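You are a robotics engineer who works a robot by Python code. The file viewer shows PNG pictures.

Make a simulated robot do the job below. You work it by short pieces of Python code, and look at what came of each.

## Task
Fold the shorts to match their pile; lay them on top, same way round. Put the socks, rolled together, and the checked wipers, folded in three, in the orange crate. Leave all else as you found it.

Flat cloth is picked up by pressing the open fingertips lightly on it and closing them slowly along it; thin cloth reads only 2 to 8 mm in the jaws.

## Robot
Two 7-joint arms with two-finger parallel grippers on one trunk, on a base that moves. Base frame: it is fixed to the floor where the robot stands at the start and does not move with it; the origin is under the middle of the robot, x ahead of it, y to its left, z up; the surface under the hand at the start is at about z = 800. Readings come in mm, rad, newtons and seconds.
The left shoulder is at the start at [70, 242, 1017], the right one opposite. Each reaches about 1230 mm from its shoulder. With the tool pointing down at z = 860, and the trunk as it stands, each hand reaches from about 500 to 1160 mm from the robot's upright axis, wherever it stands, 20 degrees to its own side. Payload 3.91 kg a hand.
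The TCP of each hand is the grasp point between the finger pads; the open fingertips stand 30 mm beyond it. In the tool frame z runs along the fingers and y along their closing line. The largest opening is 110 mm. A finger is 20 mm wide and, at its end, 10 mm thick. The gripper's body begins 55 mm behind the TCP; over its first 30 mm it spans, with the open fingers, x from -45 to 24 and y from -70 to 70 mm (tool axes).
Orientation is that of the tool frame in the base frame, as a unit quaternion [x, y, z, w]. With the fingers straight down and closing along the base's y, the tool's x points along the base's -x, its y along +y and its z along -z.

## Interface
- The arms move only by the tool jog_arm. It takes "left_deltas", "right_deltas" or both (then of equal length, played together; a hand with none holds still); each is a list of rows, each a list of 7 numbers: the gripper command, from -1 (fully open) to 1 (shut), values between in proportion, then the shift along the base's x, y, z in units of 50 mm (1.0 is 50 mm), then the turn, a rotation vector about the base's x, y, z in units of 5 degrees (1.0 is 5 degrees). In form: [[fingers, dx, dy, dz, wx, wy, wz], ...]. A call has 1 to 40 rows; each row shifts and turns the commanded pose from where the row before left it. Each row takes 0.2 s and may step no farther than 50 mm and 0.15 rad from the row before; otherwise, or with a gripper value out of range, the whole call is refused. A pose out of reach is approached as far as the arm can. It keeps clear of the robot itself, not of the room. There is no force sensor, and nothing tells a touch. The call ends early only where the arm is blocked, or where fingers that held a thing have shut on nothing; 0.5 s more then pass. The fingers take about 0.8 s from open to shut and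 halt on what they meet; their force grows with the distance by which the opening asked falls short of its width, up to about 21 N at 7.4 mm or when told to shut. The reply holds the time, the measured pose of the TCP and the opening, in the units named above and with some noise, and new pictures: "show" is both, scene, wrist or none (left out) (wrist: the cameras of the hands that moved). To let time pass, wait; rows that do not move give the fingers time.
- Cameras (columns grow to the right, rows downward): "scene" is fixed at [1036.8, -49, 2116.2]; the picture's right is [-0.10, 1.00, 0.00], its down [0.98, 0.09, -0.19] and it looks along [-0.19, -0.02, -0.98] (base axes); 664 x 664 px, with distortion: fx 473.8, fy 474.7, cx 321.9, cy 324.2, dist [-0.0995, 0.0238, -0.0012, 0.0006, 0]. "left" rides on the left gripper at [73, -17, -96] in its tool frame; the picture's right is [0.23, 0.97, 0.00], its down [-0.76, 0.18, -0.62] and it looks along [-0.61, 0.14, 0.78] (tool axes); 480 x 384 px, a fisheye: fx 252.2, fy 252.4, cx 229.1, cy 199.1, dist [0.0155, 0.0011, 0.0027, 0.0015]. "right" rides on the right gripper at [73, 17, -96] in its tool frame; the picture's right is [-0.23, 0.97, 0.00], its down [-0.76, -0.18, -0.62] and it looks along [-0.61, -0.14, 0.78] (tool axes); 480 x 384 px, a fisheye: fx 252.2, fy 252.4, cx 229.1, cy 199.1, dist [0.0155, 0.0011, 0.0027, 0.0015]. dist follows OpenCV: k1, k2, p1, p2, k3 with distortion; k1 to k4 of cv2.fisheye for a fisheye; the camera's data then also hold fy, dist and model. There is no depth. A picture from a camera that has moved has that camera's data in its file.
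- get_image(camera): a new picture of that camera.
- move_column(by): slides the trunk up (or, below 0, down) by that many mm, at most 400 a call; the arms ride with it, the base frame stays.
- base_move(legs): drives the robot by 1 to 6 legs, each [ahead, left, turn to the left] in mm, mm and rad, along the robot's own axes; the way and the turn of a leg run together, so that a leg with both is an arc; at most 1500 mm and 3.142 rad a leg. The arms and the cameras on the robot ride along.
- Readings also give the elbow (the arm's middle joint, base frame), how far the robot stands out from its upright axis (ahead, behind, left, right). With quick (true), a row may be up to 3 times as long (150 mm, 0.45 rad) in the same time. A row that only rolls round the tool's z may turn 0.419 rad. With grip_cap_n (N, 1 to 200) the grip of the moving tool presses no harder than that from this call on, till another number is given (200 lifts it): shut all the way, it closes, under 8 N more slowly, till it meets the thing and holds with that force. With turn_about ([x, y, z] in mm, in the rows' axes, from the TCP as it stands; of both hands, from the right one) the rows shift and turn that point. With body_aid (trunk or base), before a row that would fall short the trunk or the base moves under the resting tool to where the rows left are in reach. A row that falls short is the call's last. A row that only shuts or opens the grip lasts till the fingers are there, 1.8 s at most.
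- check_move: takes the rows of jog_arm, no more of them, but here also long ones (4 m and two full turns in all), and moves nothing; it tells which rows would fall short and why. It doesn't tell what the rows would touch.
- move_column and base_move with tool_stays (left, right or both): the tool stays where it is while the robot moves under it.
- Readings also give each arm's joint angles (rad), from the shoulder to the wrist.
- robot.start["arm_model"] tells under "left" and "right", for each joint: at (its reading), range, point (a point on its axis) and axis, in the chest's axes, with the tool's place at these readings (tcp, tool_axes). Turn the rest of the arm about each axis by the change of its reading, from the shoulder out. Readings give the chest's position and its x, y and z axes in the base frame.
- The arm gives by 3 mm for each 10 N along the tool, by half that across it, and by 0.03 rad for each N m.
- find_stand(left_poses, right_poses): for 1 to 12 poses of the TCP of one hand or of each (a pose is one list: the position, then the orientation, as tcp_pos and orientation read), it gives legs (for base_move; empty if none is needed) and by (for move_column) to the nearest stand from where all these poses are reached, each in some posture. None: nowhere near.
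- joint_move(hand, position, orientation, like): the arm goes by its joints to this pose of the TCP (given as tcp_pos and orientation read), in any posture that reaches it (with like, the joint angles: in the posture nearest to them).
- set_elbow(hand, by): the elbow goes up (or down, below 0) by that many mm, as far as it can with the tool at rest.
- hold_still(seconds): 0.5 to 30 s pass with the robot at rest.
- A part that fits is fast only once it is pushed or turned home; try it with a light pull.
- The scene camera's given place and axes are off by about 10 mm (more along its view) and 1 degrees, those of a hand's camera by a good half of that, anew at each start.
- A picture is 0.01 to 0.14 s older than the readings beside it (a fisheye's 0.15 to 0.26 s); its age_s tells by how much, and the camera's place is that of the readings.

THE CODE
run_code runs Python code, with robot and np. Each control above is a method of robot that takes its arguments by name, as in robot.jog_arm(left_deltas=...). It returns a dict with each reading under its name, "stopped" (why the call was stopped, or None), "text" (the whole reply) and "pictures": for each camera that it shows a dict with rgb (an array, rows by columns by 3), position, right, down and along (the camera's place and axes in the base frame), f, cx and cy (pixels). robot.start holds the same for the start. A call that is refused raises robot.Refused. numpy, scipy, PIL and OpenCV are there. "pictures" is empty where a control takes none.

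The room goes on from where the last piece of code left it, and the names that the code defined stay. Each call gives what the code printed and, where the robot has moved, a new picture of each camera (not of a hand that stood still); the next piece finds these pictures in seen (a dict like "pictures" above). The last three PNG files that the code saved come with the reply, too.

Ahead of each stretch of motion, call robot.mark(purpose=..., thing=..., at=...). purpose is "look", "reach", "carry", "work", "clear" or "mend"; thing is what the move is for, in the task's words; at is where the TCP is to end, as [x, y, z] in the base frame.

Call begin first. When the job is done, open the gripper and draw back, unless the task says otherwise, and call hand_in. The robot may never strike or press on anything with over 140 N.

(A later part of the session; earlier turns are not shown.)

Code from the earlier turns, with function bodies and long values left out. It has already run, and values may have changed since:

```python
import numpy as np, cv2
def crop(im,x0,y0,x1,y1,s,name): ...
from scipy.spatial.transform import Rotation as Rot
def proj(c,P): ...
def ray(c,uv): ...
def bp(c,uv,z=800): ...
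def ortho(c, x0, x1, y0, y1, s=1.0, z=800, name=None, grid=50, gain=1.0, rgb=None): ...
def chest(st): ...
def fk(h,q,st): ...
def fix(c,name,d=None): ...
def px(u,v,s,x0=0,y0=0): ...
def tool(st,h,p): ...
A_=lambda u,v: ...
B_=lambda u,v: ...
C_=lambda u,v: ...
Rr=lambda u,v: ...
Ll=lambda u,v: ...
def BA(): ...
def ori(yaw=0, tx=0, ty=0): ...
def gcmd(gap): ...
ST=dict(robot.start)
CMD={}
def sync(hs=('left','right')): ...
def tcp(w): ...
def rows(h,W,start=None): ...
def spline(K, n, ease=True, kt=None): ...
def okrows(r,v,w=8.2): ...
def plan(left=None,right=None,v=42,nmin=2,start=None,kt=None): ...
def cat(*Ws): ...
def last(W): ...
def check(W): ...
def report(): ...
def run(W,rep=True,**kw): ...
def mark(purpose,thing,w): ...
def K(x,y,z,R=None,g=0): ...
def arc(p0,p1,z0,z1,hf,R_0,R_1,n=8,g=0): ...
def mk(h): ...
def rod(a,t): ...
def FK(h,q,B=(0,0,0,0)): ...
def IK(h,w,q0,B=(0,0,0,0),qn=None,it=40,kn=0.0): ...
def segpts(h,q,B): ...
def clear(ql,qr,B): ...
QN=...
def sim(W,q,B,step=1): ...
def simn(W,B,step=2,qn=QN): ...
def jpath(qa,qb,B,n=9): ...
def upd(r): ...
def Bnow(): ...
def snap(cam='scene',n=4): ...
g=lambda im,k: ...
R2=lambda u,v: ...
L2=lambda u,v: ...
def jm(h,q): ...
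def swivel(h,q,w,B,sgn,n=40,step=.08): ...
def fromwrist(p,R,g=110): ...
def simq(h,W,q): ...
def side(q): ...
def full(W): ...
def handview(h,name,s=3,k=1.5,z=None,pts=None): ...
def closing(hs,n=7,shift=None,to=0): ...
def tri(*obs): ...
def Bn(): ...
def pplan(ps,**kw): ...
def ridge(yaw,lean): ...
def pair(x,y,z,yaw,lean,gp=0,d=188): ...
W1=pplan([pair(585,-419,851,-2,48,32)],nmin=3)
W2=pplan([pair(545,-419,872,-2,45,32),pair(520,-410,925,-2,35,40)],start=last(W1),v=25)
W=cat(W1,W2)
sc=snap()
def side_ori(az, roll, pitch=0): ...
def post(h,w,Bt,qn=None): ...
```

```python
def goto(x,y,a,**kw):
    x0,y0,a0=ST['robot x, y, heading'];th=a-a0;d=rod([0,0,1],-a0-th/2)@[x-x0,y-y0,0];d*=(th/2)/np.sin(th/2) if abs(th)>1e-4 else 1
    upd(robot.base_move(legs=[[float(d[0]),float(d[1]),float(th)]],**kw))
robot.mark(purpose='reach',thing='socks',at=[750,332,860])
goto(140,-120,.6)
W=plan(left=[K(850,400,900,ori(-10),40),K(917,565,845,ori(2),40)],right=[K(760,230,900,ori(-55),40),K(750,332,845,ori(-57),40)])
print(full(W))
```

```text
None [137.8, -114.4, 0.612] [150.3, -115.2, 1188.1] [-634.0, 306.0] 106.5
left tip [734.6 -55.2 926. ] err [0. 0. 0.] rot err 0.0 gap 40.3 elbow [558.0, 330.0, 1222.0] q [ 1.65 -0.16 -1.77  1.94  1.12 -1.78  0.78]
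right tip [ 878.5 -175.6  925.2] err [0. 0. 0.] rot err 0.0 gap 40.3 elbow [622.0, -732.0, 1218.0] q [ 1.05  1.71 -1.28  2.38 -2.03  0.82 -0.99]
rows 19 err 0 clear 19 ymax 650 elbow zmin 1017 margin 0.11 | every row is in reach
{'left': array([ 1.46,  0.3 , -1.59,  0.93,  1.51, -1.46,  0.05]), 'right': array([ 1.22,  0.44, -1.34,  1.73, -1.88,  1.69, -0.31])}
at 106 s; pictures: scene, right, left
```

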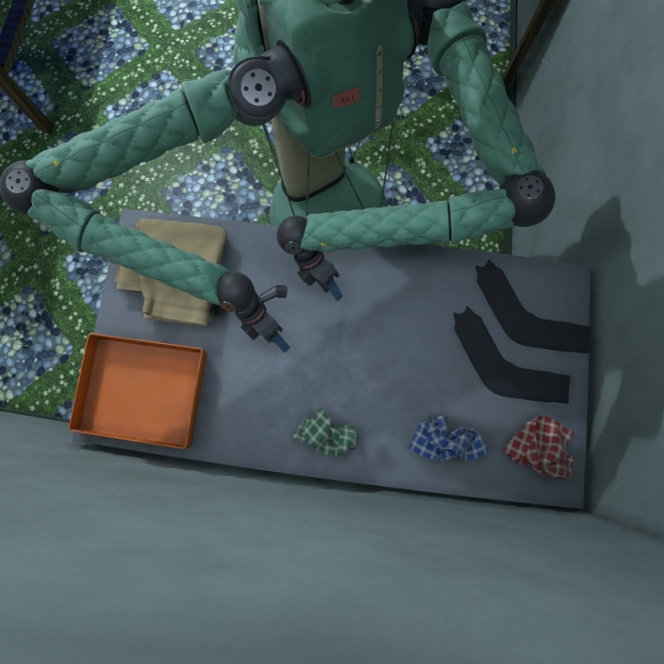

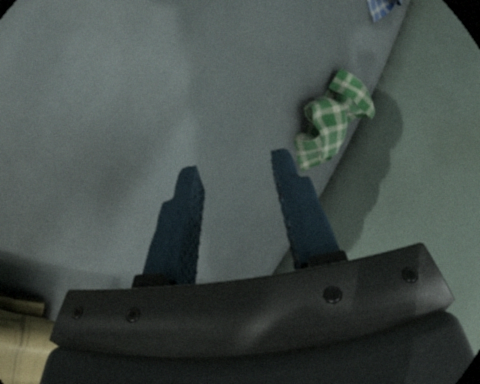

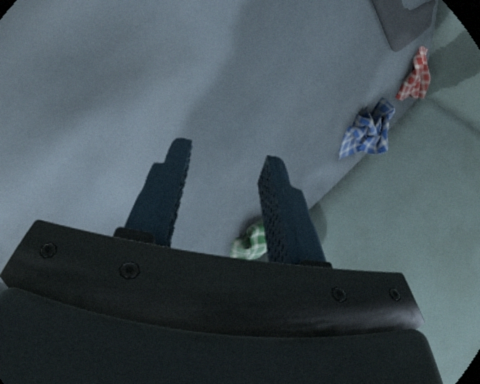

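```python
W=plan(left=[K(850,380,905,ori(-10),40),K(915,555,850,ori(2),40),K(915,565,812,ori(2),40)],right=[K(790,120,905,ori(-55),40),K(760,332,850,ori(-57),40),K(762,340.5,812,ori(-57),40)],kt=[0,4.4,7,8])
W=cat(W,plan(left=[K(915,565,799.8,ori(2),40)],right=[K(762,340.5,799.8,ori(-57),40)],start=last(W),nmin=2))
full(W);mark('reach','socks',W['right'][-1]);run(W)
cl=handview('left','a.png',2,2);cr=handview('right','b.png',2,2.2)
```

```text
rows 27 err 0 clear 45 ymax 650 elbow zmin 1001 margin 0.13 | every row is in reach
left tip [915.7 565.7 802.4] err [0.7 0.7 2.6] rot err 0.2 gap 40.3 elbow [411.0, 527.0, 1105.0] q [ 1.41  0.3  -1.58  0.92  1.48 -1.43  0.04]
right tip [761.6 341.1 802.1] err [-0.4  0.6  2.3] rot err 0.2 gap 40.3 elbow [836.0, -159.0, 1011.0] q [ 1.2   0.43 -1.38  1.67 -1.91  1.63 -0.34]
at 112 s; pictures: scene, right, left, a.png, b.png
```

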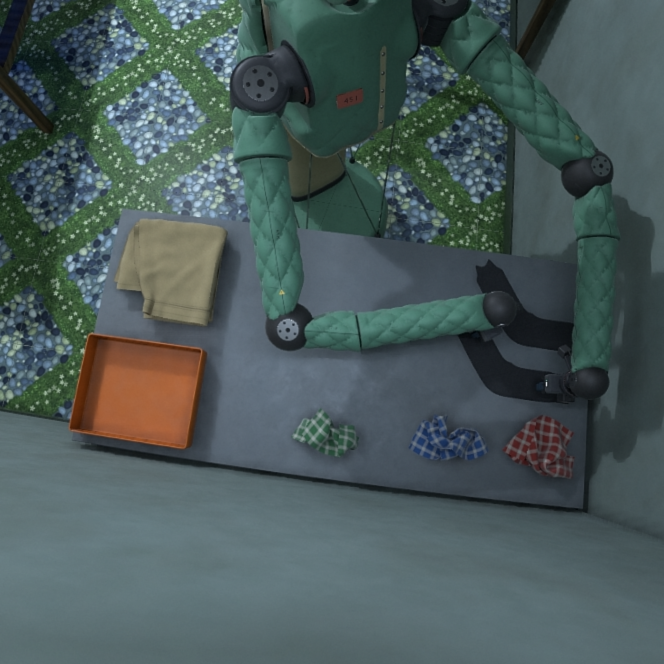

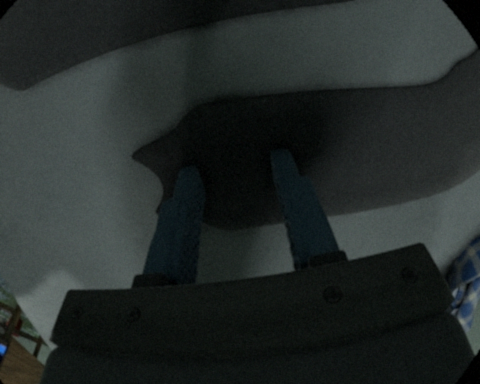

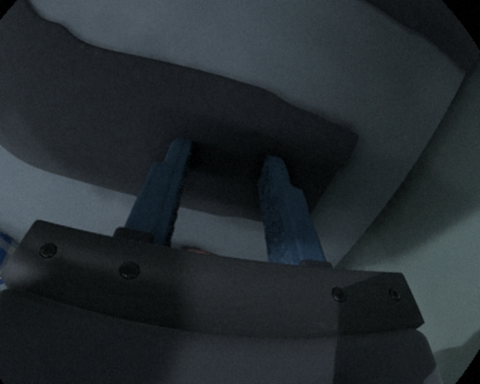

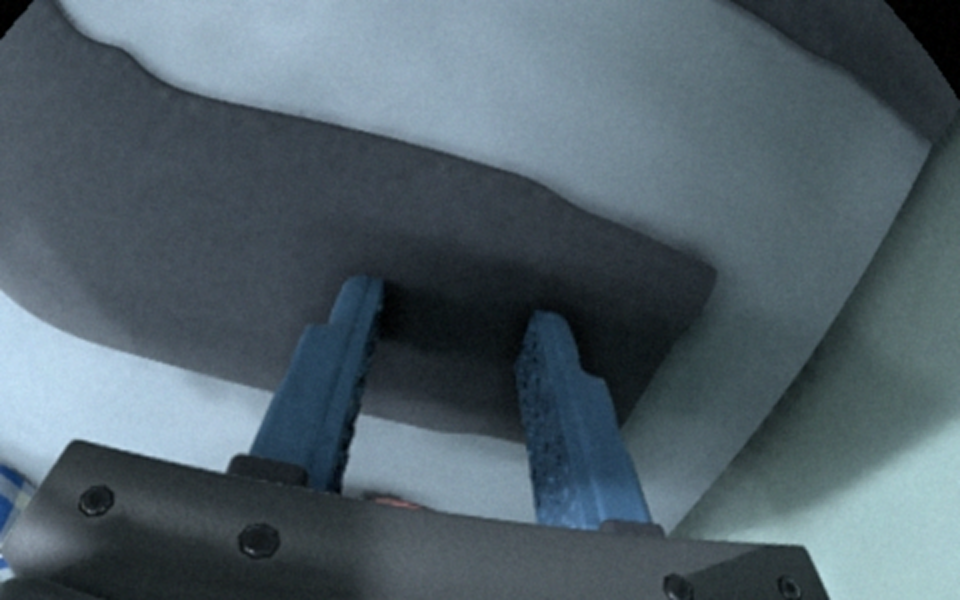

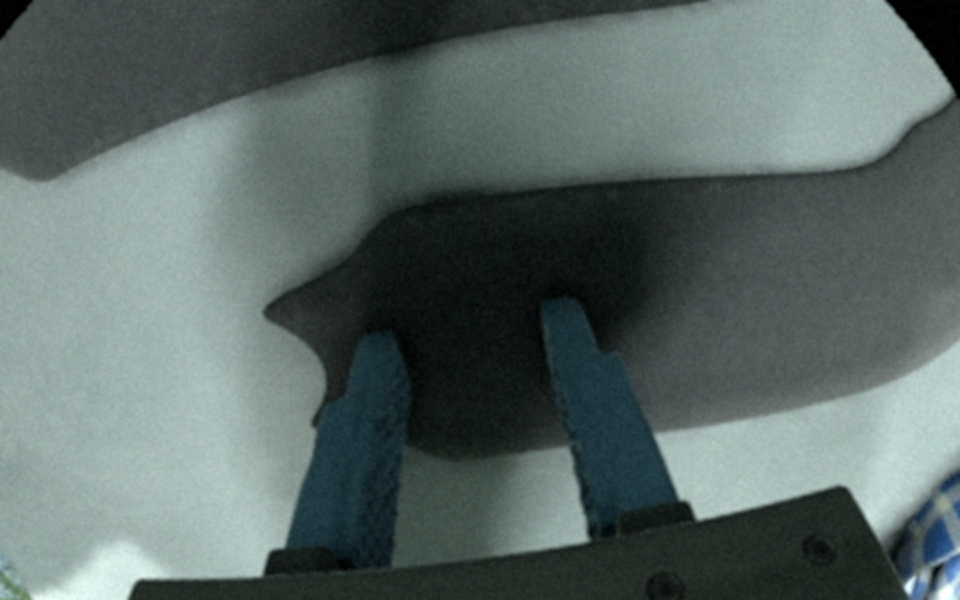

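```python
run(closing(['left','right'],5,{'left':[0,-18,0]}))
if min(ST['left_finger_gap'],ST['right_finger_gap'])>2:
    pl,pr=CMD['left'][0].copy(),CMD['right'][0].copy();D=np.array([-149,61,0.]);Dl=np.array([-149,54,0.])
    ks=[(0.08,45),(.3,68),(.62,60),(1,8)]
    W=plan(left=[(pl+Dl*s+[0,0,z],ori(2),0) for s,z in ks],right=[(pr+D*s+[0,0,z],ori(-57),0) for s,z in ks],v=24)
    full(W);mark('carry','socks',W['right'][-1]);run(W)
sc=snap();ortho(sc,520,1000,260,730,2,z=802,name='c.png',gain=1.8)
cl=handview('left','a.png',2,2.2);cr=handview('right','b.png',2,2.4)
```

```text
left tip [915.7 547.8 802.5] err [0.7 0.8 2.7] rot err 0.1 gap 4.2 elbow [412.0, 528.0, 1108.0] q [ 1.42  0.3  -1.6   0.96  1.48 -1.42  0.08]
right tip [762.  341.5 802.1] err [0.  1.  2.3] rot err 0.3 gap 4.8 elbow [835.0, -158.0, 1012.0] q [ 1.2   0.43 -1.38  1.67 -1.92  1.63 -0.34]
rows 13 err 0 clear 95 ymax 687 elbow zmin 989 margin 0.29 | every row is in reach
left tip [765.9 601.9 807.7] err [-0.1  0.9 -0.1] rot err 0.1 gap 3.8 elbow [264.0, 621.0, 1117.0] q [ 1.41  0.63 -1.6   1.36  1.46 -1.42  0.17]
right tip [613.  401.3 807.5] err [-0.  -0.2 -0.3] rot err 0.2 gap 3.8 elbow [799.0, -67.0, 998.0] q [ 1.19  0.25 -1.42  1.72 -1.94  1.67 -0.11]
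at 118 s; pictures: scene, right, left, c.png, a.png, b.png
```

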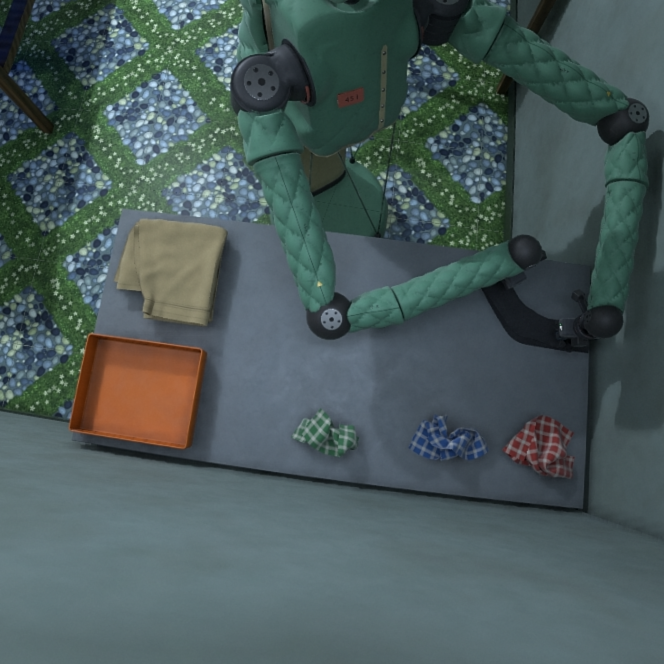

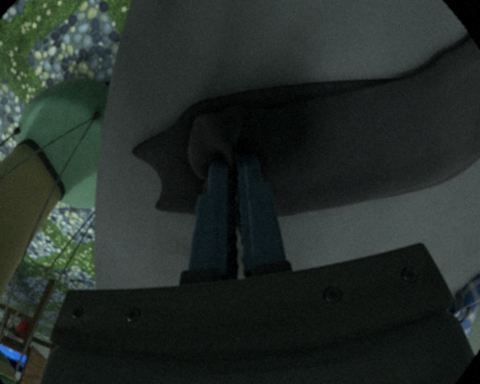

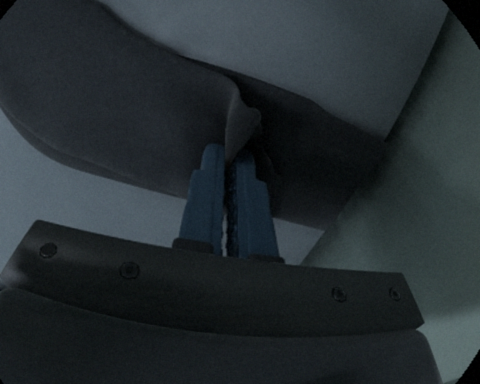

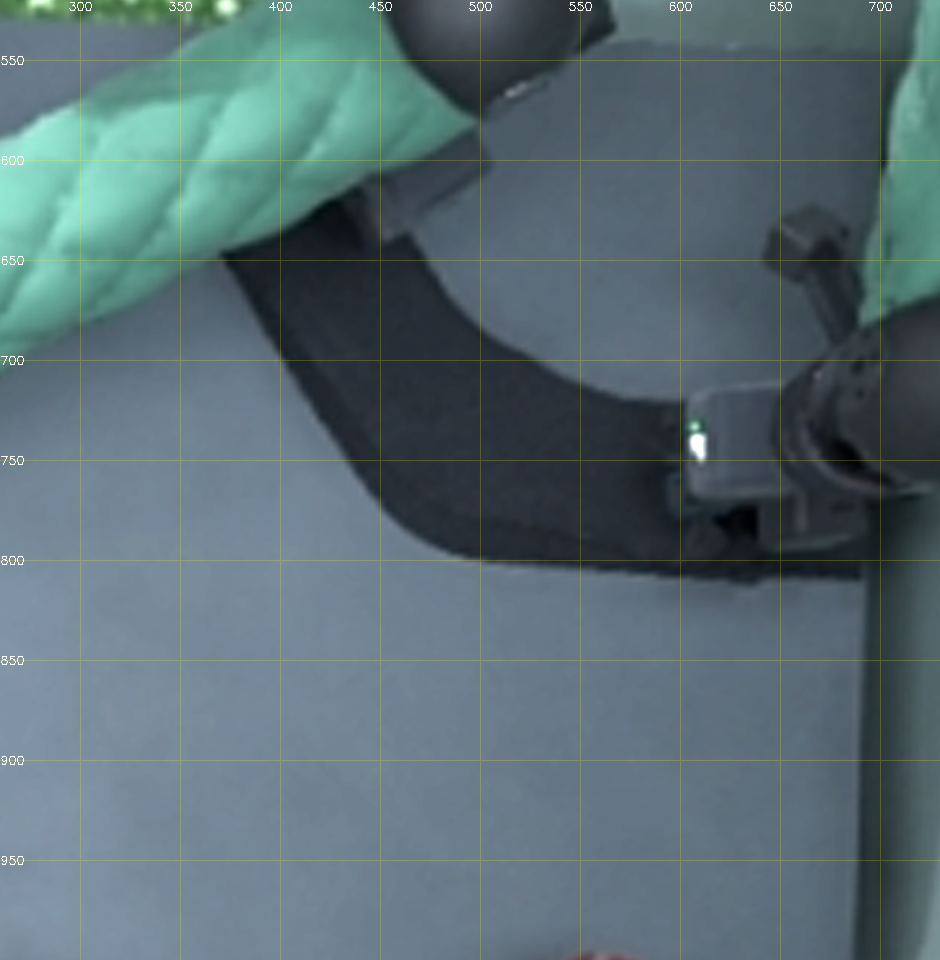

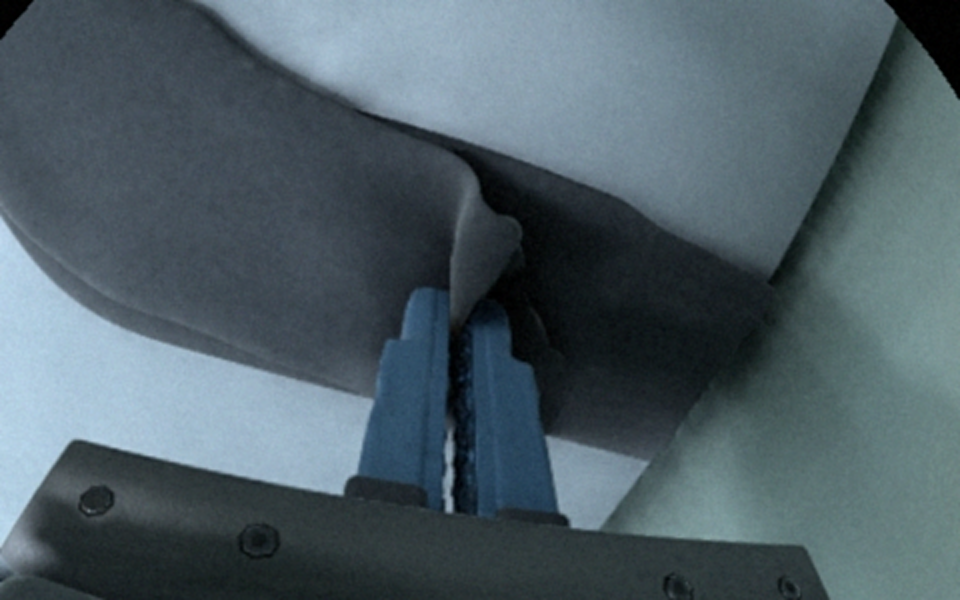

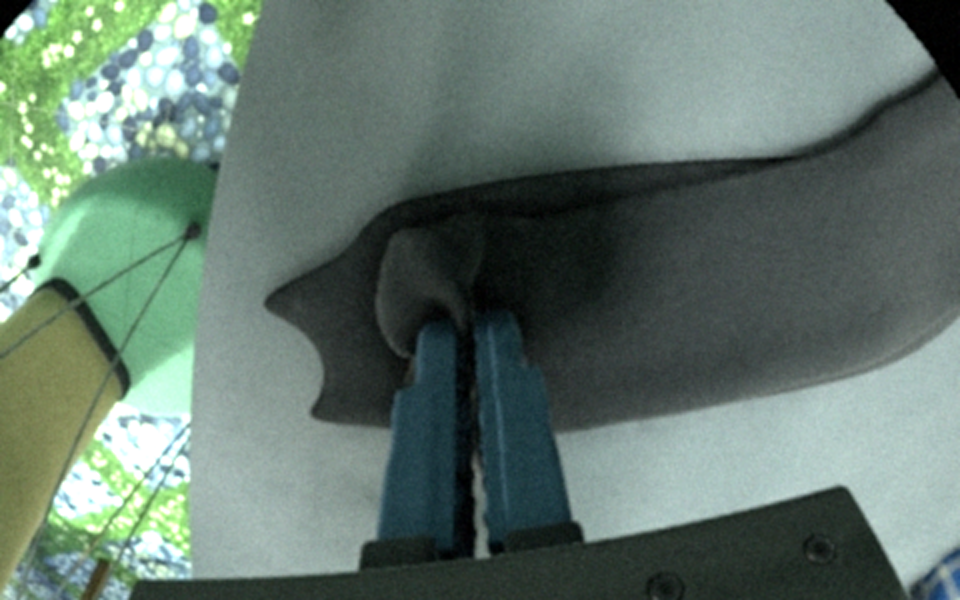

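```python
B=Bn()
for j1,j2,j3,j4 in[(1.57,0.1,-1.57,1.7),(1.45,0.1,-1.5,1.7),(1.57,0.2,-1.57,1.8),(1.57,0.3,-1.57,1.9),(1.57,0.1,-1.57,1.9)]:
    for j5,j7 in((2.8,2.9),(-2.8,-2.9)):
        q=np.array([j1,j2,j3,j4,j5,0,j7]);t,R,p,ax=FK('left',q,B);z=R[:,2]
        print(q,'tip',(t+30*z).round(),'az %.1f pitch %.1f'%(np.degrees(np.arctan2(z[1],z[0])),-np.degrees(np.arcsin(z[2]))),'x',R[:,0],'elbow',p[3].round())
```

```text
[ 1.57  0.1  -1.57  1.7   2.8   0.    2.9 ] tip [ 926. -124. 1184.] az -56.6 pitch -0.1 x [0.7  0.46 0.54] elbow [ 499.  456. 1183.]
[ 1.57  0.1  -1.57  1.7  -2.8   0.   -2.9 ] tip [ 926. -124. 1184.] az -56.6 pitch -0.1 x [ 0.69  0.46 -0.56] elbow [ 499.  456. 1183.]
[ 1.45  0.1  -1.5   1.7   2.8   0.    2.9 ] tip [ 927. -121. 1170.] az -56.0 pitch -4.2 x [0.72 0.53 0.44] elbow [ 495.  453. 1121.]
[ 1.45  0.1  -1.5   1.7  -2.8   0.   -2.9 ] tip [ 927. -121. 1169.] az -56.0 pitch -4.2 x [ 0.66  0.39 -0.65] elbow [ 495.  453. 1121.]
[ 1.57  0.2  -1.57  1.8   2.8   0.    2.9 ] tip [ 891.  -82. 1184.] az -56.6 pitch -0.1 x [0.7  0.46 0.54] elbow [ 464.  497. 1183.]
[ 1.57  0.2  -1.57  1.8  -2.8   0.   -2.9 ] tip [ 891.  -82. 1184.] az -56.6 pitch -0.1 x [ 0.69  0.46 -0.56] elbow [ 464.  497. 1183.]
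[ 1.57  0.3  -1.57  1.9   2.8   0.    2.9 ] tip [ 853.  -44. 1184.] az -56.6 pitch -0.1 x [0.7  0.46 0.54] elbow [ 426.  535. 1184.]
[ 1.57  0.3  -1.57  1.9  -2.8   0.   -2.9 ] tip [ 853.  -44. 1184.] az -56.6 pitch -0.1 x [ 0.69  0.46 -0.56] elbow [ 426.  535. 1184.]
[ 1.57  0.1  -1.57  1.9   2.8   0.    2.9 ] tip [ 802. -197. 1185.] az -68.0 pitch -0.2 x [0.78 0.32 0.54] elbow [ 499.  456. 1183.]
[ 1.57  0.1  -1.57  1.9  -2.8   0.   -2.9 ] tip [ 802. -197. 1185.] az -68.0 pitch -0.2 x [ 0.77  0.31 -0.56] elbow [ 499.  456. 1183.]
at 118 s; pictures: none, as the robot has not moved
```

```python
Rp=Rot.from_rotvec(np.radians(1.5)*np.array([np.cos(np.radians(123)),np.sin(np.radians(123)),0]))*ori(-57)
e=Rp.apply([0,1,0]);print(e)
if e[2]*(e[0]*np.cos(np.radians(33))+e[1]*np.sin(np.radians(33)))<0: Rp=Rot.from_rotvec(-np.radians(1.5)*np.array([np.cos(np.radians(123)),np.sin(np.radians(123)),0]))*ori(-57)
print(Rp.apply([0,1,0]))
W=plan(left=[K(766,604,814,ori(2),24),K(766,604,850,ori(2),36),K(780,580,900,ori(5),50),K(790,560,930,ori(10),56)],right=[K(613,401,814,ori(-57),24),K(615,403,824,ori(-57),60),K(617,404.5,816,Rp,76),K(617,404.5,801,Rp,76)],kt=[0,1,2,3,4],nmin=9)
full(W);mark('reach','socks',W['right'][-1]);run(W)
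cr=handview('right','a.png',2,2.6)
run(closing(['right'],9))
cr=handview('right','b.png',2,2.6)
sc=snap();ortho(sc,520,1000,260,730,2,z=802,name='c.png',gain=1.8)
```

```text
[ 0.84  0.54 -0.03]
[0.84 0.54 0.03]
rows 9 err 0 clear 95 ymax 691 elbow zmin 991 margin 0.32 | every row is in reach
left tip [790.3 560.8 929.3] err [ 0.3  0.8 -0.7] rot err 0.2 gap 56.3 elbow [285.0, 617.0, 1171.0] q [ 1.53  0.6  -1.57  1.41  1.53 -1.54  0.38]
right tip [617.3 404.4 804.1] err [ 0.3 -0.1  3.1] rot err 0.5 gap 74.6 elbow [798.0, -66.0, 995.0] q [ 1.19  0.24 -1.42  1.72 -1.96  1.67 -0.12]
left tip [790.6 560.3 928.9] err [ 0.6  0.3 -1.1] rot err 0.2 gap 56.3 elbow [285.0, 617.0, 1171.0] q [ 1.53  0.6  -1.57  1.41  1.53 -1.54  0.38]
right tip [617.1 404.7 803.7] err [0.1 0.2 2.7] rot err 0.4 gap 9.9 elbow [798.0, -65.0, 996.0] q [ 1.19  0.24 -1.43  1.72 -1.97  1.67 -0.11]
at 124 s; pictures: scene, right, left, a.png, b.png, c.png
```

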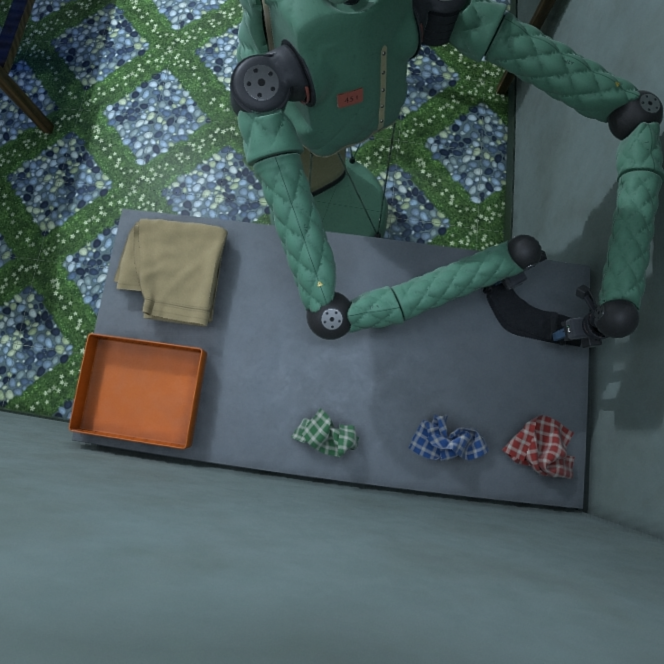

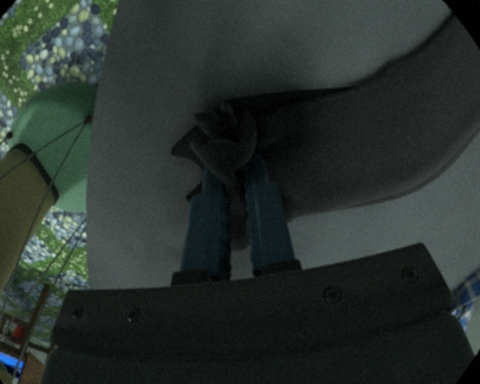

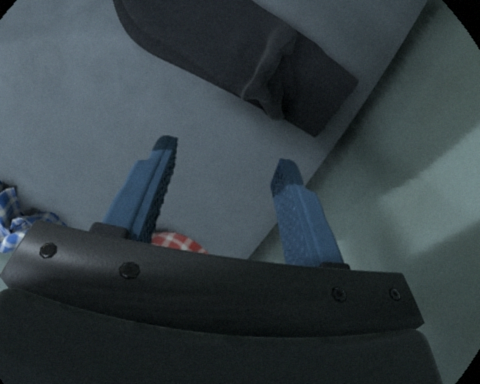

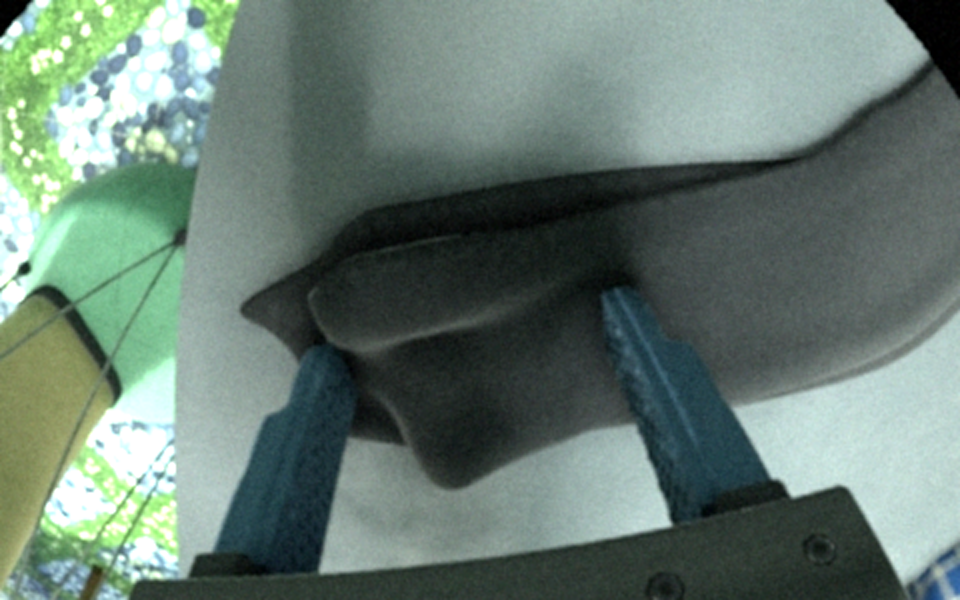

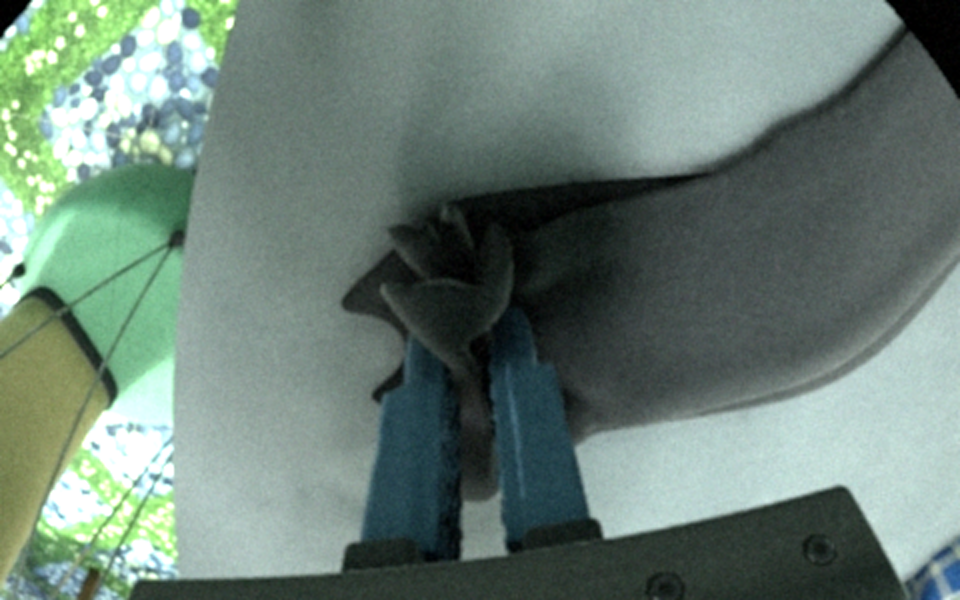

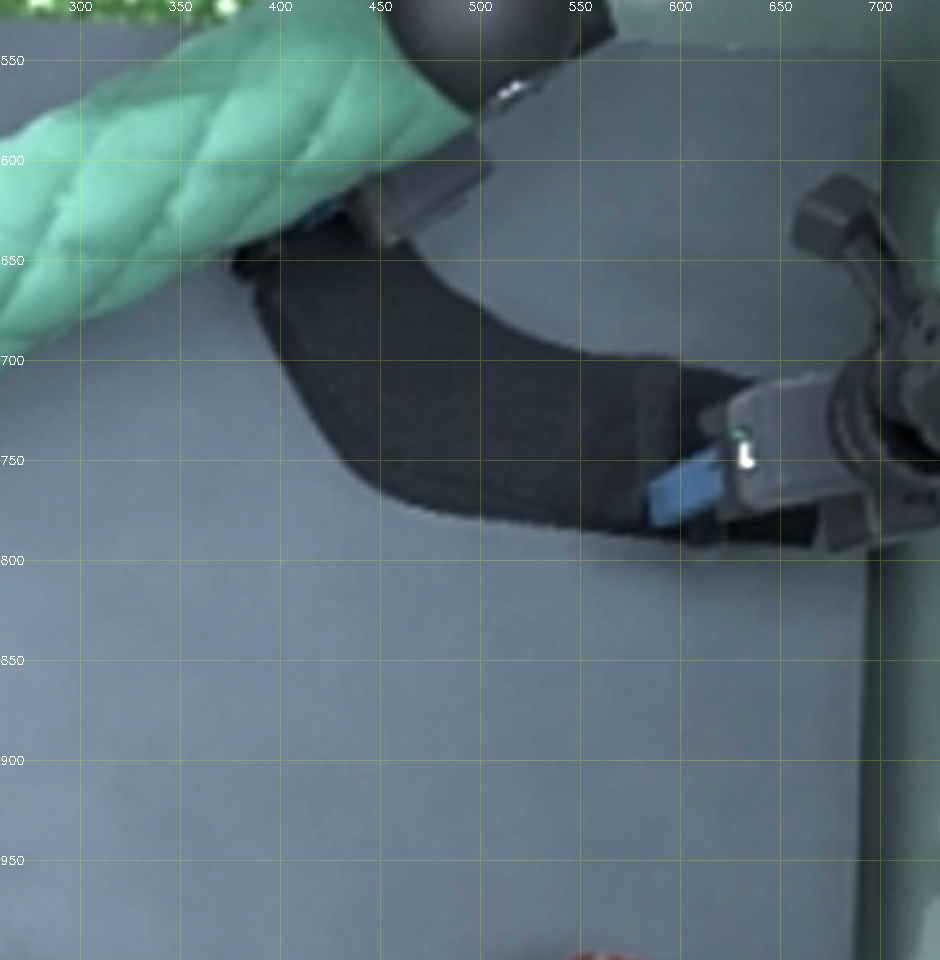

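```python
sync(['left']);B=Bn()
qL=np.array(ST['left_joint angles'])
def poseq(h,q,gp):
    t,R,_,_=FK(h,q,B);return (t+R[:,2]*30,Rot.from_matrix(R),gp)
def jspline(h,qa,qb,n,g0,g1,delay=0):
    off=CMD[h][0]-poseq(h,qa,0)[0];Ro=CMD[h][1]*poseq(h,qa,0)[1].inv();out=[]
    for i in range(1,n+1):
        s=np.clip((i-delay)/(n-delay),0,1);a=.12;v=1/(1-a);s=v*s*s/(2*a) if s<a else(1-v*(1-s)**2/(2*a) if s>1-a else v*(s-a/2))
        w=poseq(h,qa+(qb-qa)*s,g0+(g1-g0)*s);out.append((w[0]+off,Ro*w[1],w[2]))
    return out
qT=np.array([1.57,.2,-1.57,1.8,1.85,0,2.85])
n=34
WL=jspline('left',qL,qT,n,56,60,delay=2)
tip=WL[-1][0];zA=WL[-1][1].apply([0,0,1]);print(tip,zA,WL[-1][1].apply([1,0,0]))
pres=tip+zA*85+[0,0,16]
WR=spline([CMD['right'],K(640,385,900,ori(-57),0),K(760,230,1130,ori(-57),0),K(880,-40,1200,ori(-57),0),(pres,ori(-57),0)],n-6);WR+=[WR[-1]]*6
W={'left':WL,'right':WR};print(okrows(rows('left',WL),48,8.5),okrows(rows('right',WR),48))
q=full(W);print(q)
def roll(w,deg,step=20,gp=None):
    n=int(np.ceil(abs(deg)/step));return [(w[0],w[1]*Rot.from_euler('z',deg*(i+1)/n,degrees=True),w[2] if gp is None else gp) for i in range(n)]
for deg in(300,450,590):
    a=[WL[i] for i in list(range(3,n,3))];b=roll(WL[-1],deg,24)
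    print(deg,robot.check_move(left_deltas=rows('left',a+b),right_deltas=rows('right',[WR[i] for i in range(3,n,3)]+[WR[-1]]*len(b)))['text'] if deg<460 else '')
```

```text
[ 894.78  -81.   1181.98] [ 0.55 -0.84  0.  ] [-0.  0.  1.]
True True
rows 34 err 0 clear 40 ymax 684 elbow zmin 956 margin 0.00 | every row is in reach
{'left': array([ 1.11,  0.08, -1.08,  1.79,  1.4 , -0.51,  2.92]), 'right': array([ 1.56,  1.28, -1.08,  1.94, -1.4 ,  2.01, -0.84])}
300 every row is in reach
450 every row is in reach
590
at 124 s; pictures: scene
```

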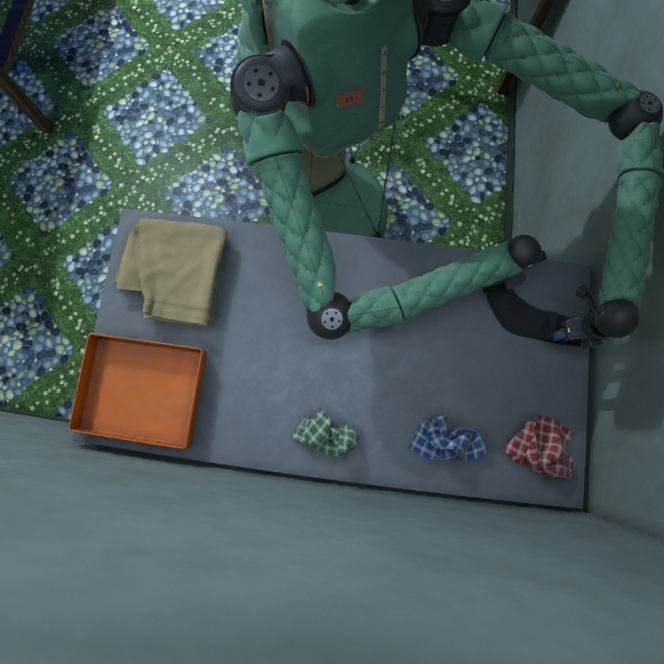

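```python
mark('carry','socks',WR[-1]);run(W)
dz=1183-ST['left_elbow'][2]
r=robot.set_elbow(hand='left',by=float(dz));ST.update({a:b for a,b in r.items() if a!='pictures'});report()
for deg in(500,560,590,620): print(deg,robot.check_move(left_deltas=rows('left',roll(CMD['left'],deg,20)))['text'])
cl=snap('left');cr=snap('right');crop(g(cl['rgb'],2),0,0,480,384,2,'a.png');crop(g(cr['rgb'],2),0,0,480,384,2,'b.png')
```

```text
left tip [ 895.   -81.2 1182. ] err [ 0.2 -0.2  0. ] rot err 0.3 gap 59.2 elbow [451.0, 425.0, 967.0] q [ 1.12  0.1  -1.09  1.8   1.41 -0.49  2.92]
right tip [ 941.1 -152.6 1197.7] err [-0.4 -0.5 -0.6] rot err 0.2 gap 9.9 elbow [772.0, -590.0, 1236.0] q [ 1.79  1.3  -1.35  1.94 -1.36  1.94 -0.84]
left tip [ 894.   -80.8 1182.2] err [-0.8  0.2  0.2] rot err 0.3 gap 59.2 elbow [453.0, 496.0, 1177.0] q [ 1.55  0.21 -1.55  1.8   2.23 -0.01  2.46]
right tip [ 941.3 -152.4 1197.7] err [-0.2 -0.3 -0.6] rot err 0.2 gap 9.9 elbow [772.0, -590.0, 1235.0] q [ 1.79  1.3  -1.35  1.94 -1.35  1.94 -0.84]
500 left hand would fall short: row 18, 19 (row 18: joint 7 at its end (1 is at the shoulder); short by 0.0 mm and 0.314 rad; another posture of the arm reaches the last pose; with body_aid the robot looks for a place from which the rows are in reach)
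560 left hand would fall short: row 18, 19, 27, 28 (row 18: joint 7 at its end (1 is at the shoulder); short by 0.0 mm and 0.314 rad; another posture of the arm reaches the last pose; with body_aid the robot looks for a place from which the rows are in reach)
590 left hand would fall short: row 18, 19, 27 (row 18: joint 7 at its end (1 is at the shoulder); short by 0.0 mm and 0.227 rad; another posture of the arm reaches the last pose; with body_aid the robot looks for a place from which the rows are in reach)
620 left hand would fall short: row 18, 19, 27, 28, 29, 31 (row 18: joint 7 at its end (1 is at the shoulder); short by 0.0 mm and 0.314 rad; another posture of the arm reaches the last pose; with body_aid the robot looks for a place from which the rows are in reach)
at 134 s; pictures: scene, right, left, a.png, b.png
```

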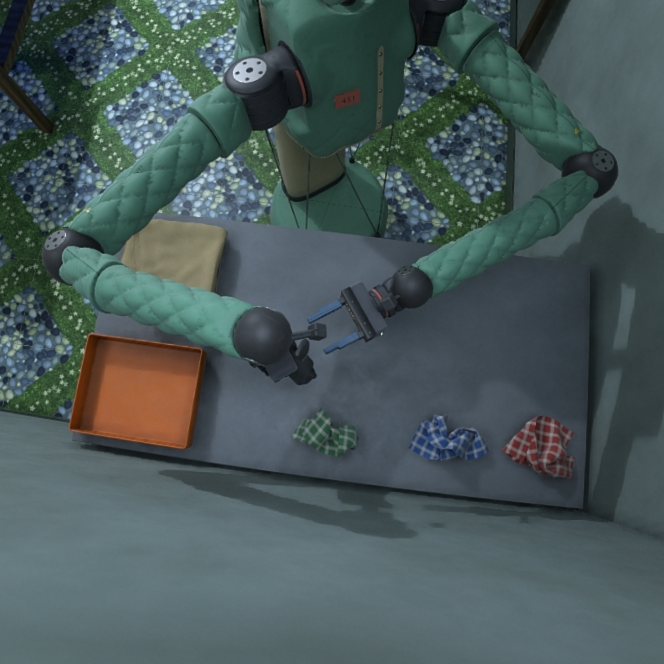

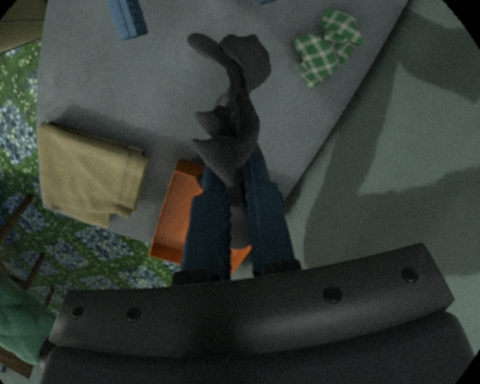

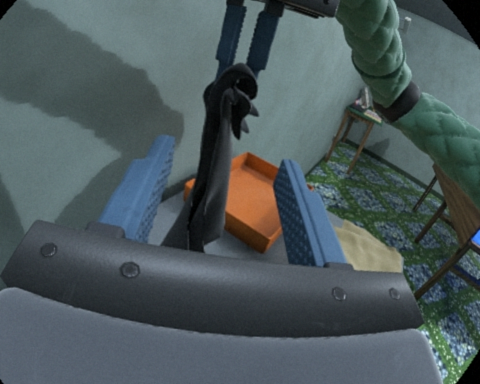

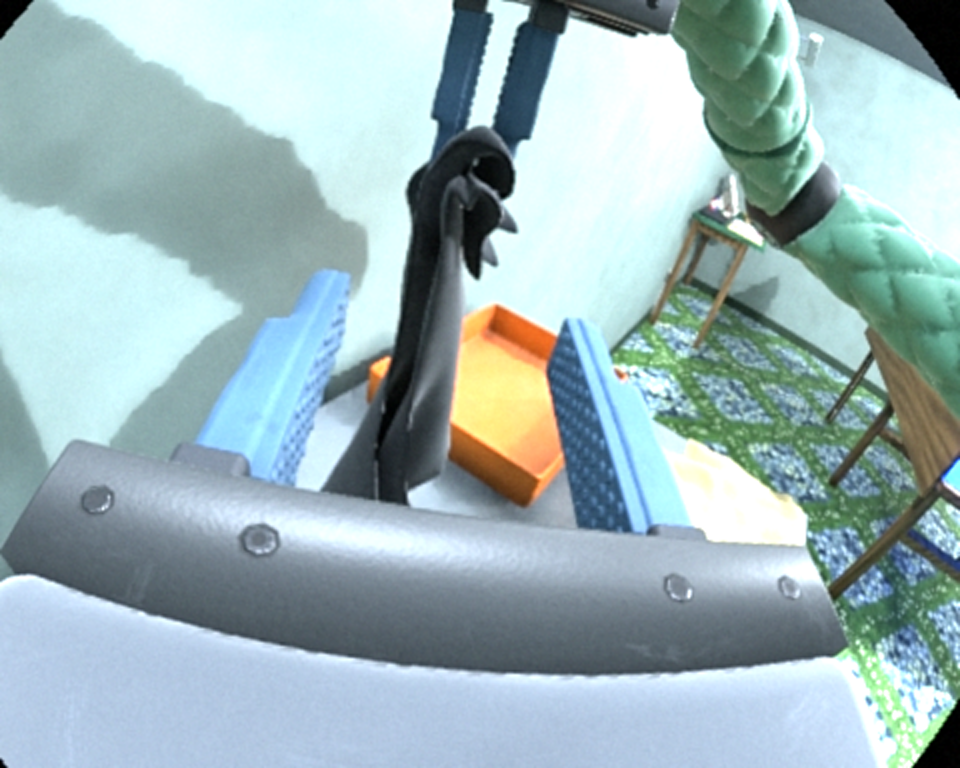

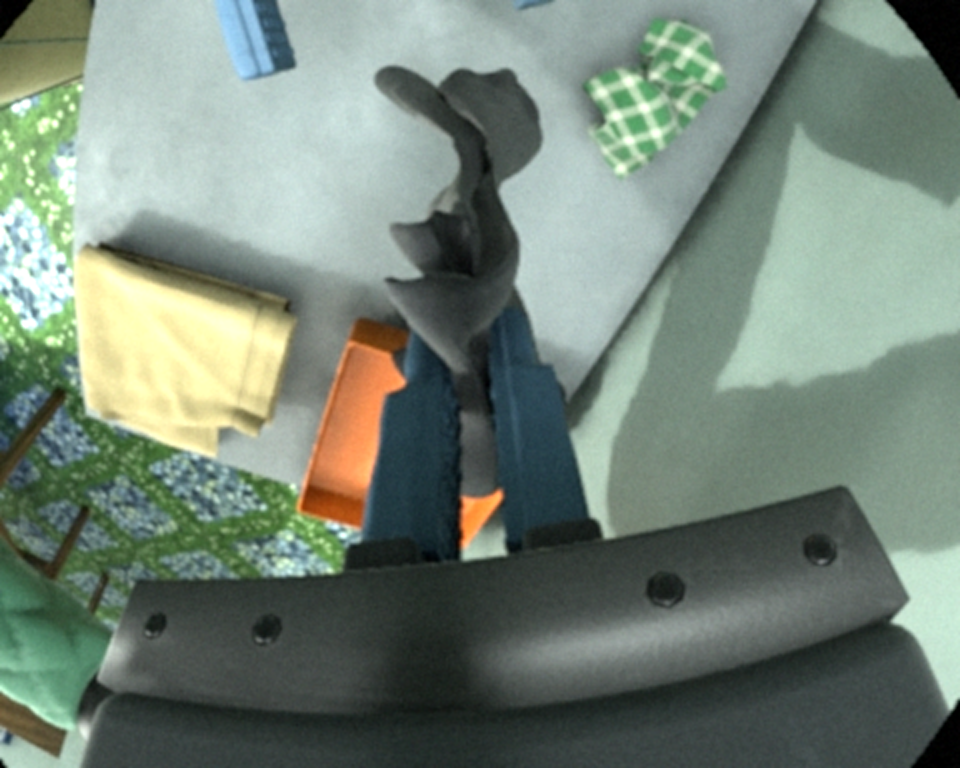

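```python
for deg,stp in((560,12),(585,15)):
    if deg/stp<=40: print(deg,stp,robot.check_move(left_deltas=rows('left',roll(CMD['left'],deg,stp)))['text'])
a=roll(CMD['left'],300,23);print(robot.check_move(left_deltas=rows('left',a+roll(a[-1],208,8)))['text'])
tip=CMD['left'][0].copy()
W=plan(right=[(tip-zA*19+[0,0,17],ori(-57),0)],v=20);mark('work','socks',W['right'][-1]);run(W)
cl=snap('left');crop(g(cl['rgb'],1.6),60,0,420,300,3,'a.png')
cr=snap('right');crop(g(cr['rgb'],2),60,0,420,300,3,'b.png')
```

```text
585 15 left hand would fall short: row 36 (row 36: joint 7 at its end (1 is at the shoulder); short by 1.0 mm and 0.297 rad; another posture of the arm reaches the last pose; with body_aid the robot looks for a place from which the rows are in reach)
every row is in reach
left tip [ 894.2  -81.1 1182.2] err [-0.6 -0.1  0.2] rot err 0.3 gap 59.2 elbow [454.0, 495.0, 1179.0] q [ 1.55  0.21 -1.55  1.8   2.23 -0.01  2.46]
right tip [ 883.6  -65.  1198.1] err [-0.7  0.2 -0.8] rot err 0.2 gap 9.9 elbow [808.0, -532.0, 1250.0] q [ 1.79  1.17 -1.35  2.02 -1.31  1.91 -0.64]
at 137 s; pictures: scene, right, a.png, b.png
```

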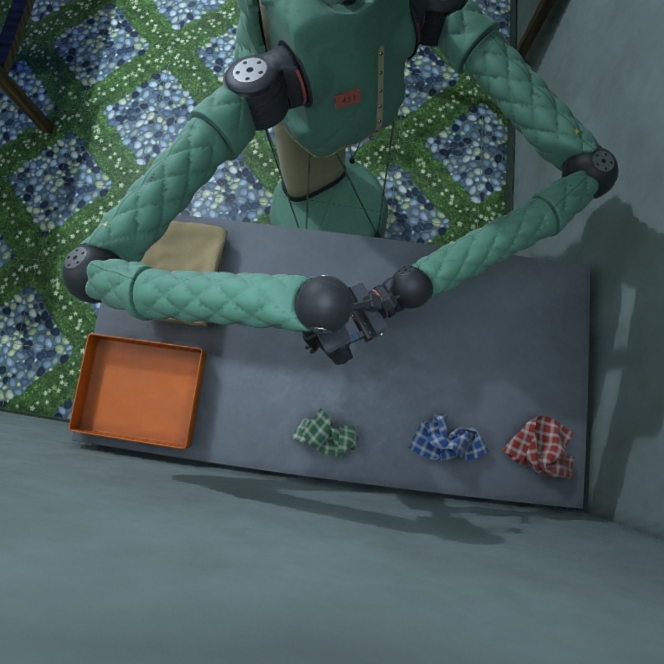

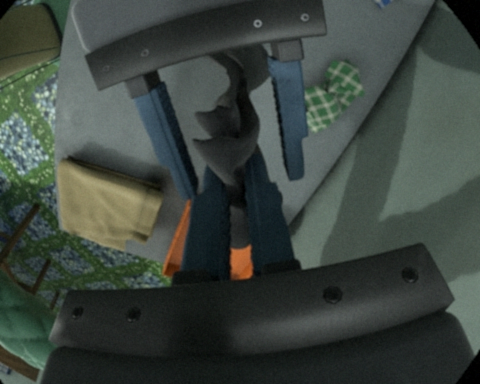

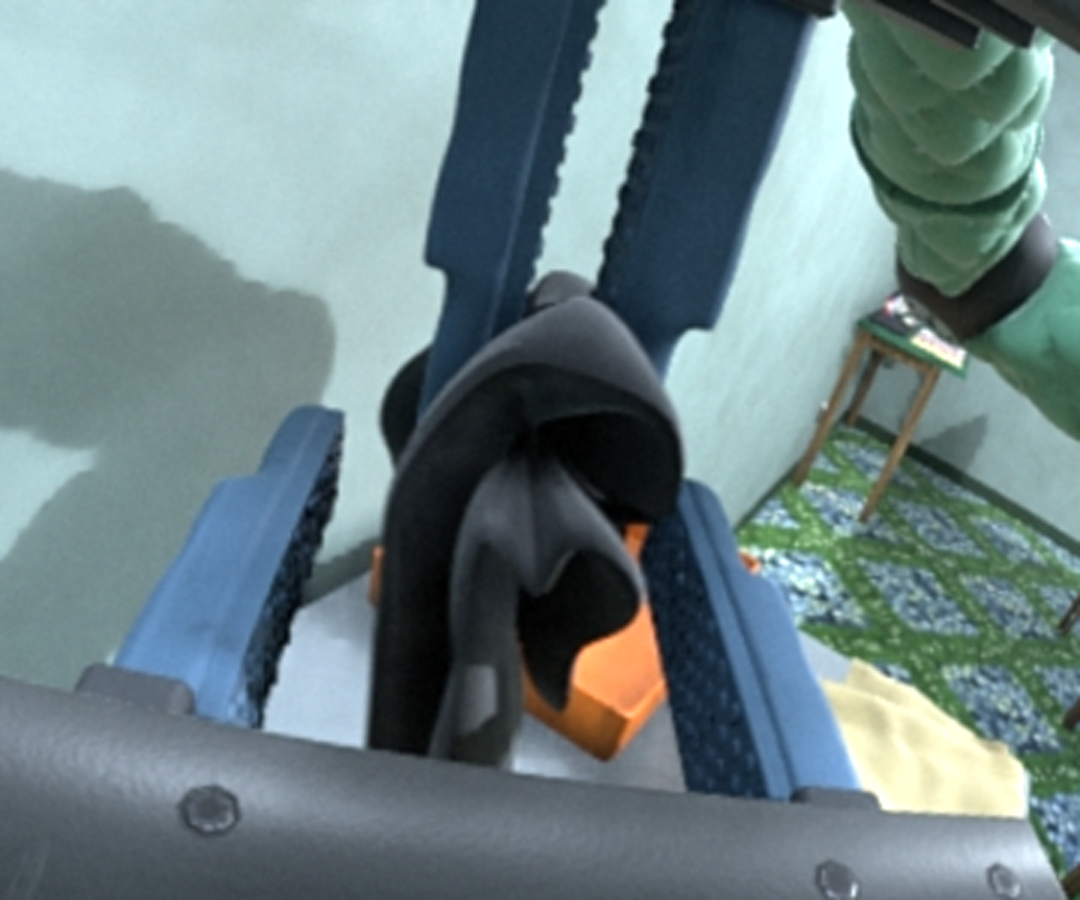

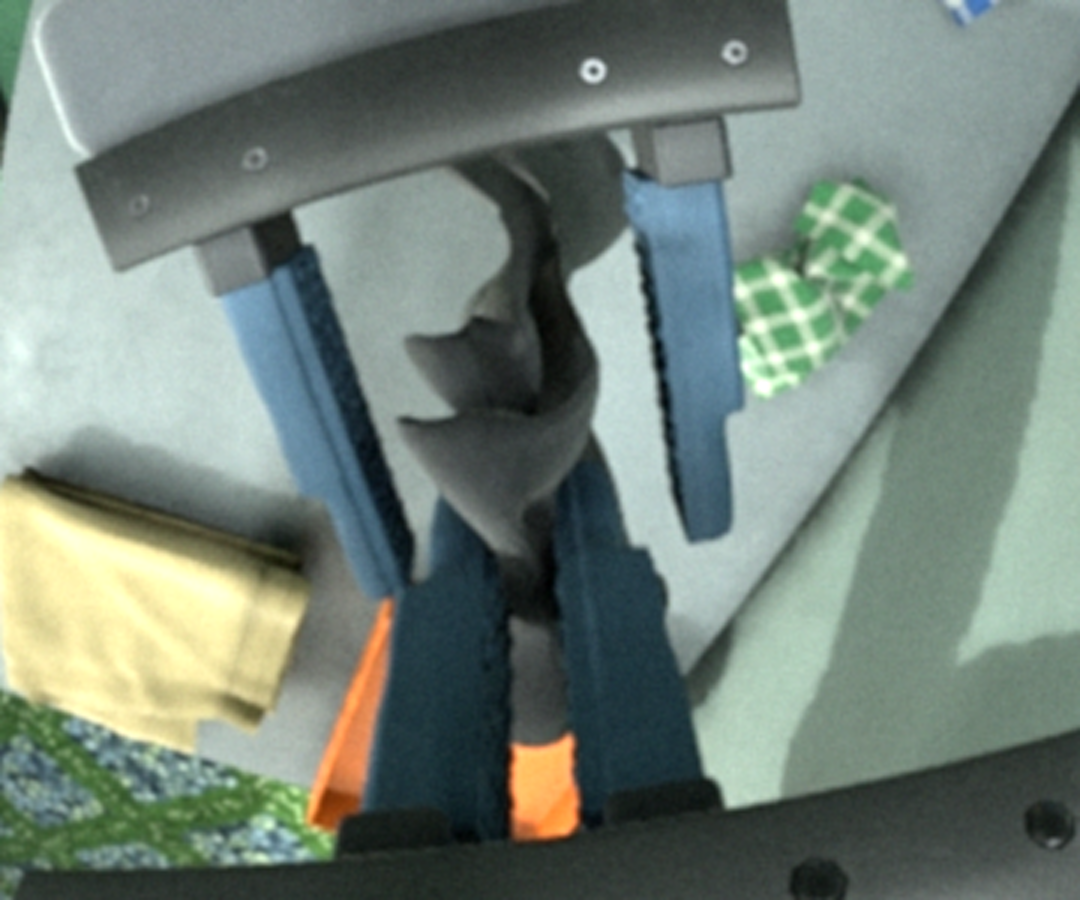

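```python
run(closing(['left'],4))
def lean_to(R,az,deg):  # lean so that the fingers point toward azimuth az
    return Rot.from_rotvec(np.radians(deg)*np.array([np.sin(np.radians(az)),-np.cos(np.radians(az)),0]))*R
p0=CMD['right'][0].copy()
W=plan(right=[(p0+[0,0,3],ori(-57),36),(p0+[0,0,45]+zA*5,ori(-57),50),(tip+zA*105+[0,0,75],lean_to(ori(-57),123,28),70)],kt=[0,1,2,4.5],nmin=9)
print(W['right'][-1][1].apply([0,0,1]));full(W);mark('clear','socks',W['right'][-1]);run(W)
mark('work','socks',CMD['left']);run({'left':roll(CMD['left'],180,15)})
def views(kl=1.8,kr=2,box=(760,1060,-260,100),z=1180,s=3):
    global cl,cr,sc
    cl=snap('left');cr=snap('right');sc=snap()
    crop(g(cl['rgb'],kl),60,0,420,300,2.5,'a.png');crop(g(cr['rgb'],kr),60,0,420,300,2.5,'b.png');ortho(sc,*box,s*.8,z=z,name='c.png',gain=1.8)
views()
```

```text
left tip [ 894.8  -81.1 1181.8] err [-0.  -0.1 -0.2] rot err 0.4 gap 8.0 elbow [454.0, 495.0, 1179.0] q [ 1.55  0.21 -1.55  1.8   2.23 -0.02  2.46]
right tip [ 883.7  -65.  1198.1] err [-0.6  0.2 -0.8] rot err 0.2 gap 9.9 elbow [808.0, -532.0, 1250.0] q [ 1.79  1.17 -1.35  2.01 -1.31  1.91 -0.64]
[-0.26  0.39 -0.88]
rows 10 err 0 clear -13 ymax 563 elbow zmin 1222 margin 0.06 | every row is in reach
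left tip [ 894.5  -80.1 1181.9] err [-0.3  0.9 -0. ] rot err 0.3 gap 8.0 elbow [453.0, 496.0, 1177.0] q [ 1.55  0.21 -1.55  1.8   2.23 -0.02  2.46]
right tip [ 951.9 -168.3 1256.7] err [-0.6  0.4 -0.7] rot err 0.3 gap 69.1 elbow [748.0, -622.0, 1223.0] q [ 1.73  1.37 -1.22  1.78 -0.99  1.79 -0.94]
left tip [ 894.5  -81.1 1182.7] err [-0.3 -0.1  0.8] rot err 0.3 gap 7.4 elbow [453.0, 478.0, 1072.0] q [ 1.34  0.18 -1.32  1.8   1.53 -0.24 -0.15]
right tip [ 952.1 -169.  1256.8] err [-0.4 -0.2 -0.6] rot err 0.2 gap 69.1 elbow [748.0, -623.0, 1223.0] q [ 1.73  1.37 -1.22  1.78 -0.99  1.79 -0.94]
at 155 s; pictures: scene, right, left, a.png, b.png, c.png
```

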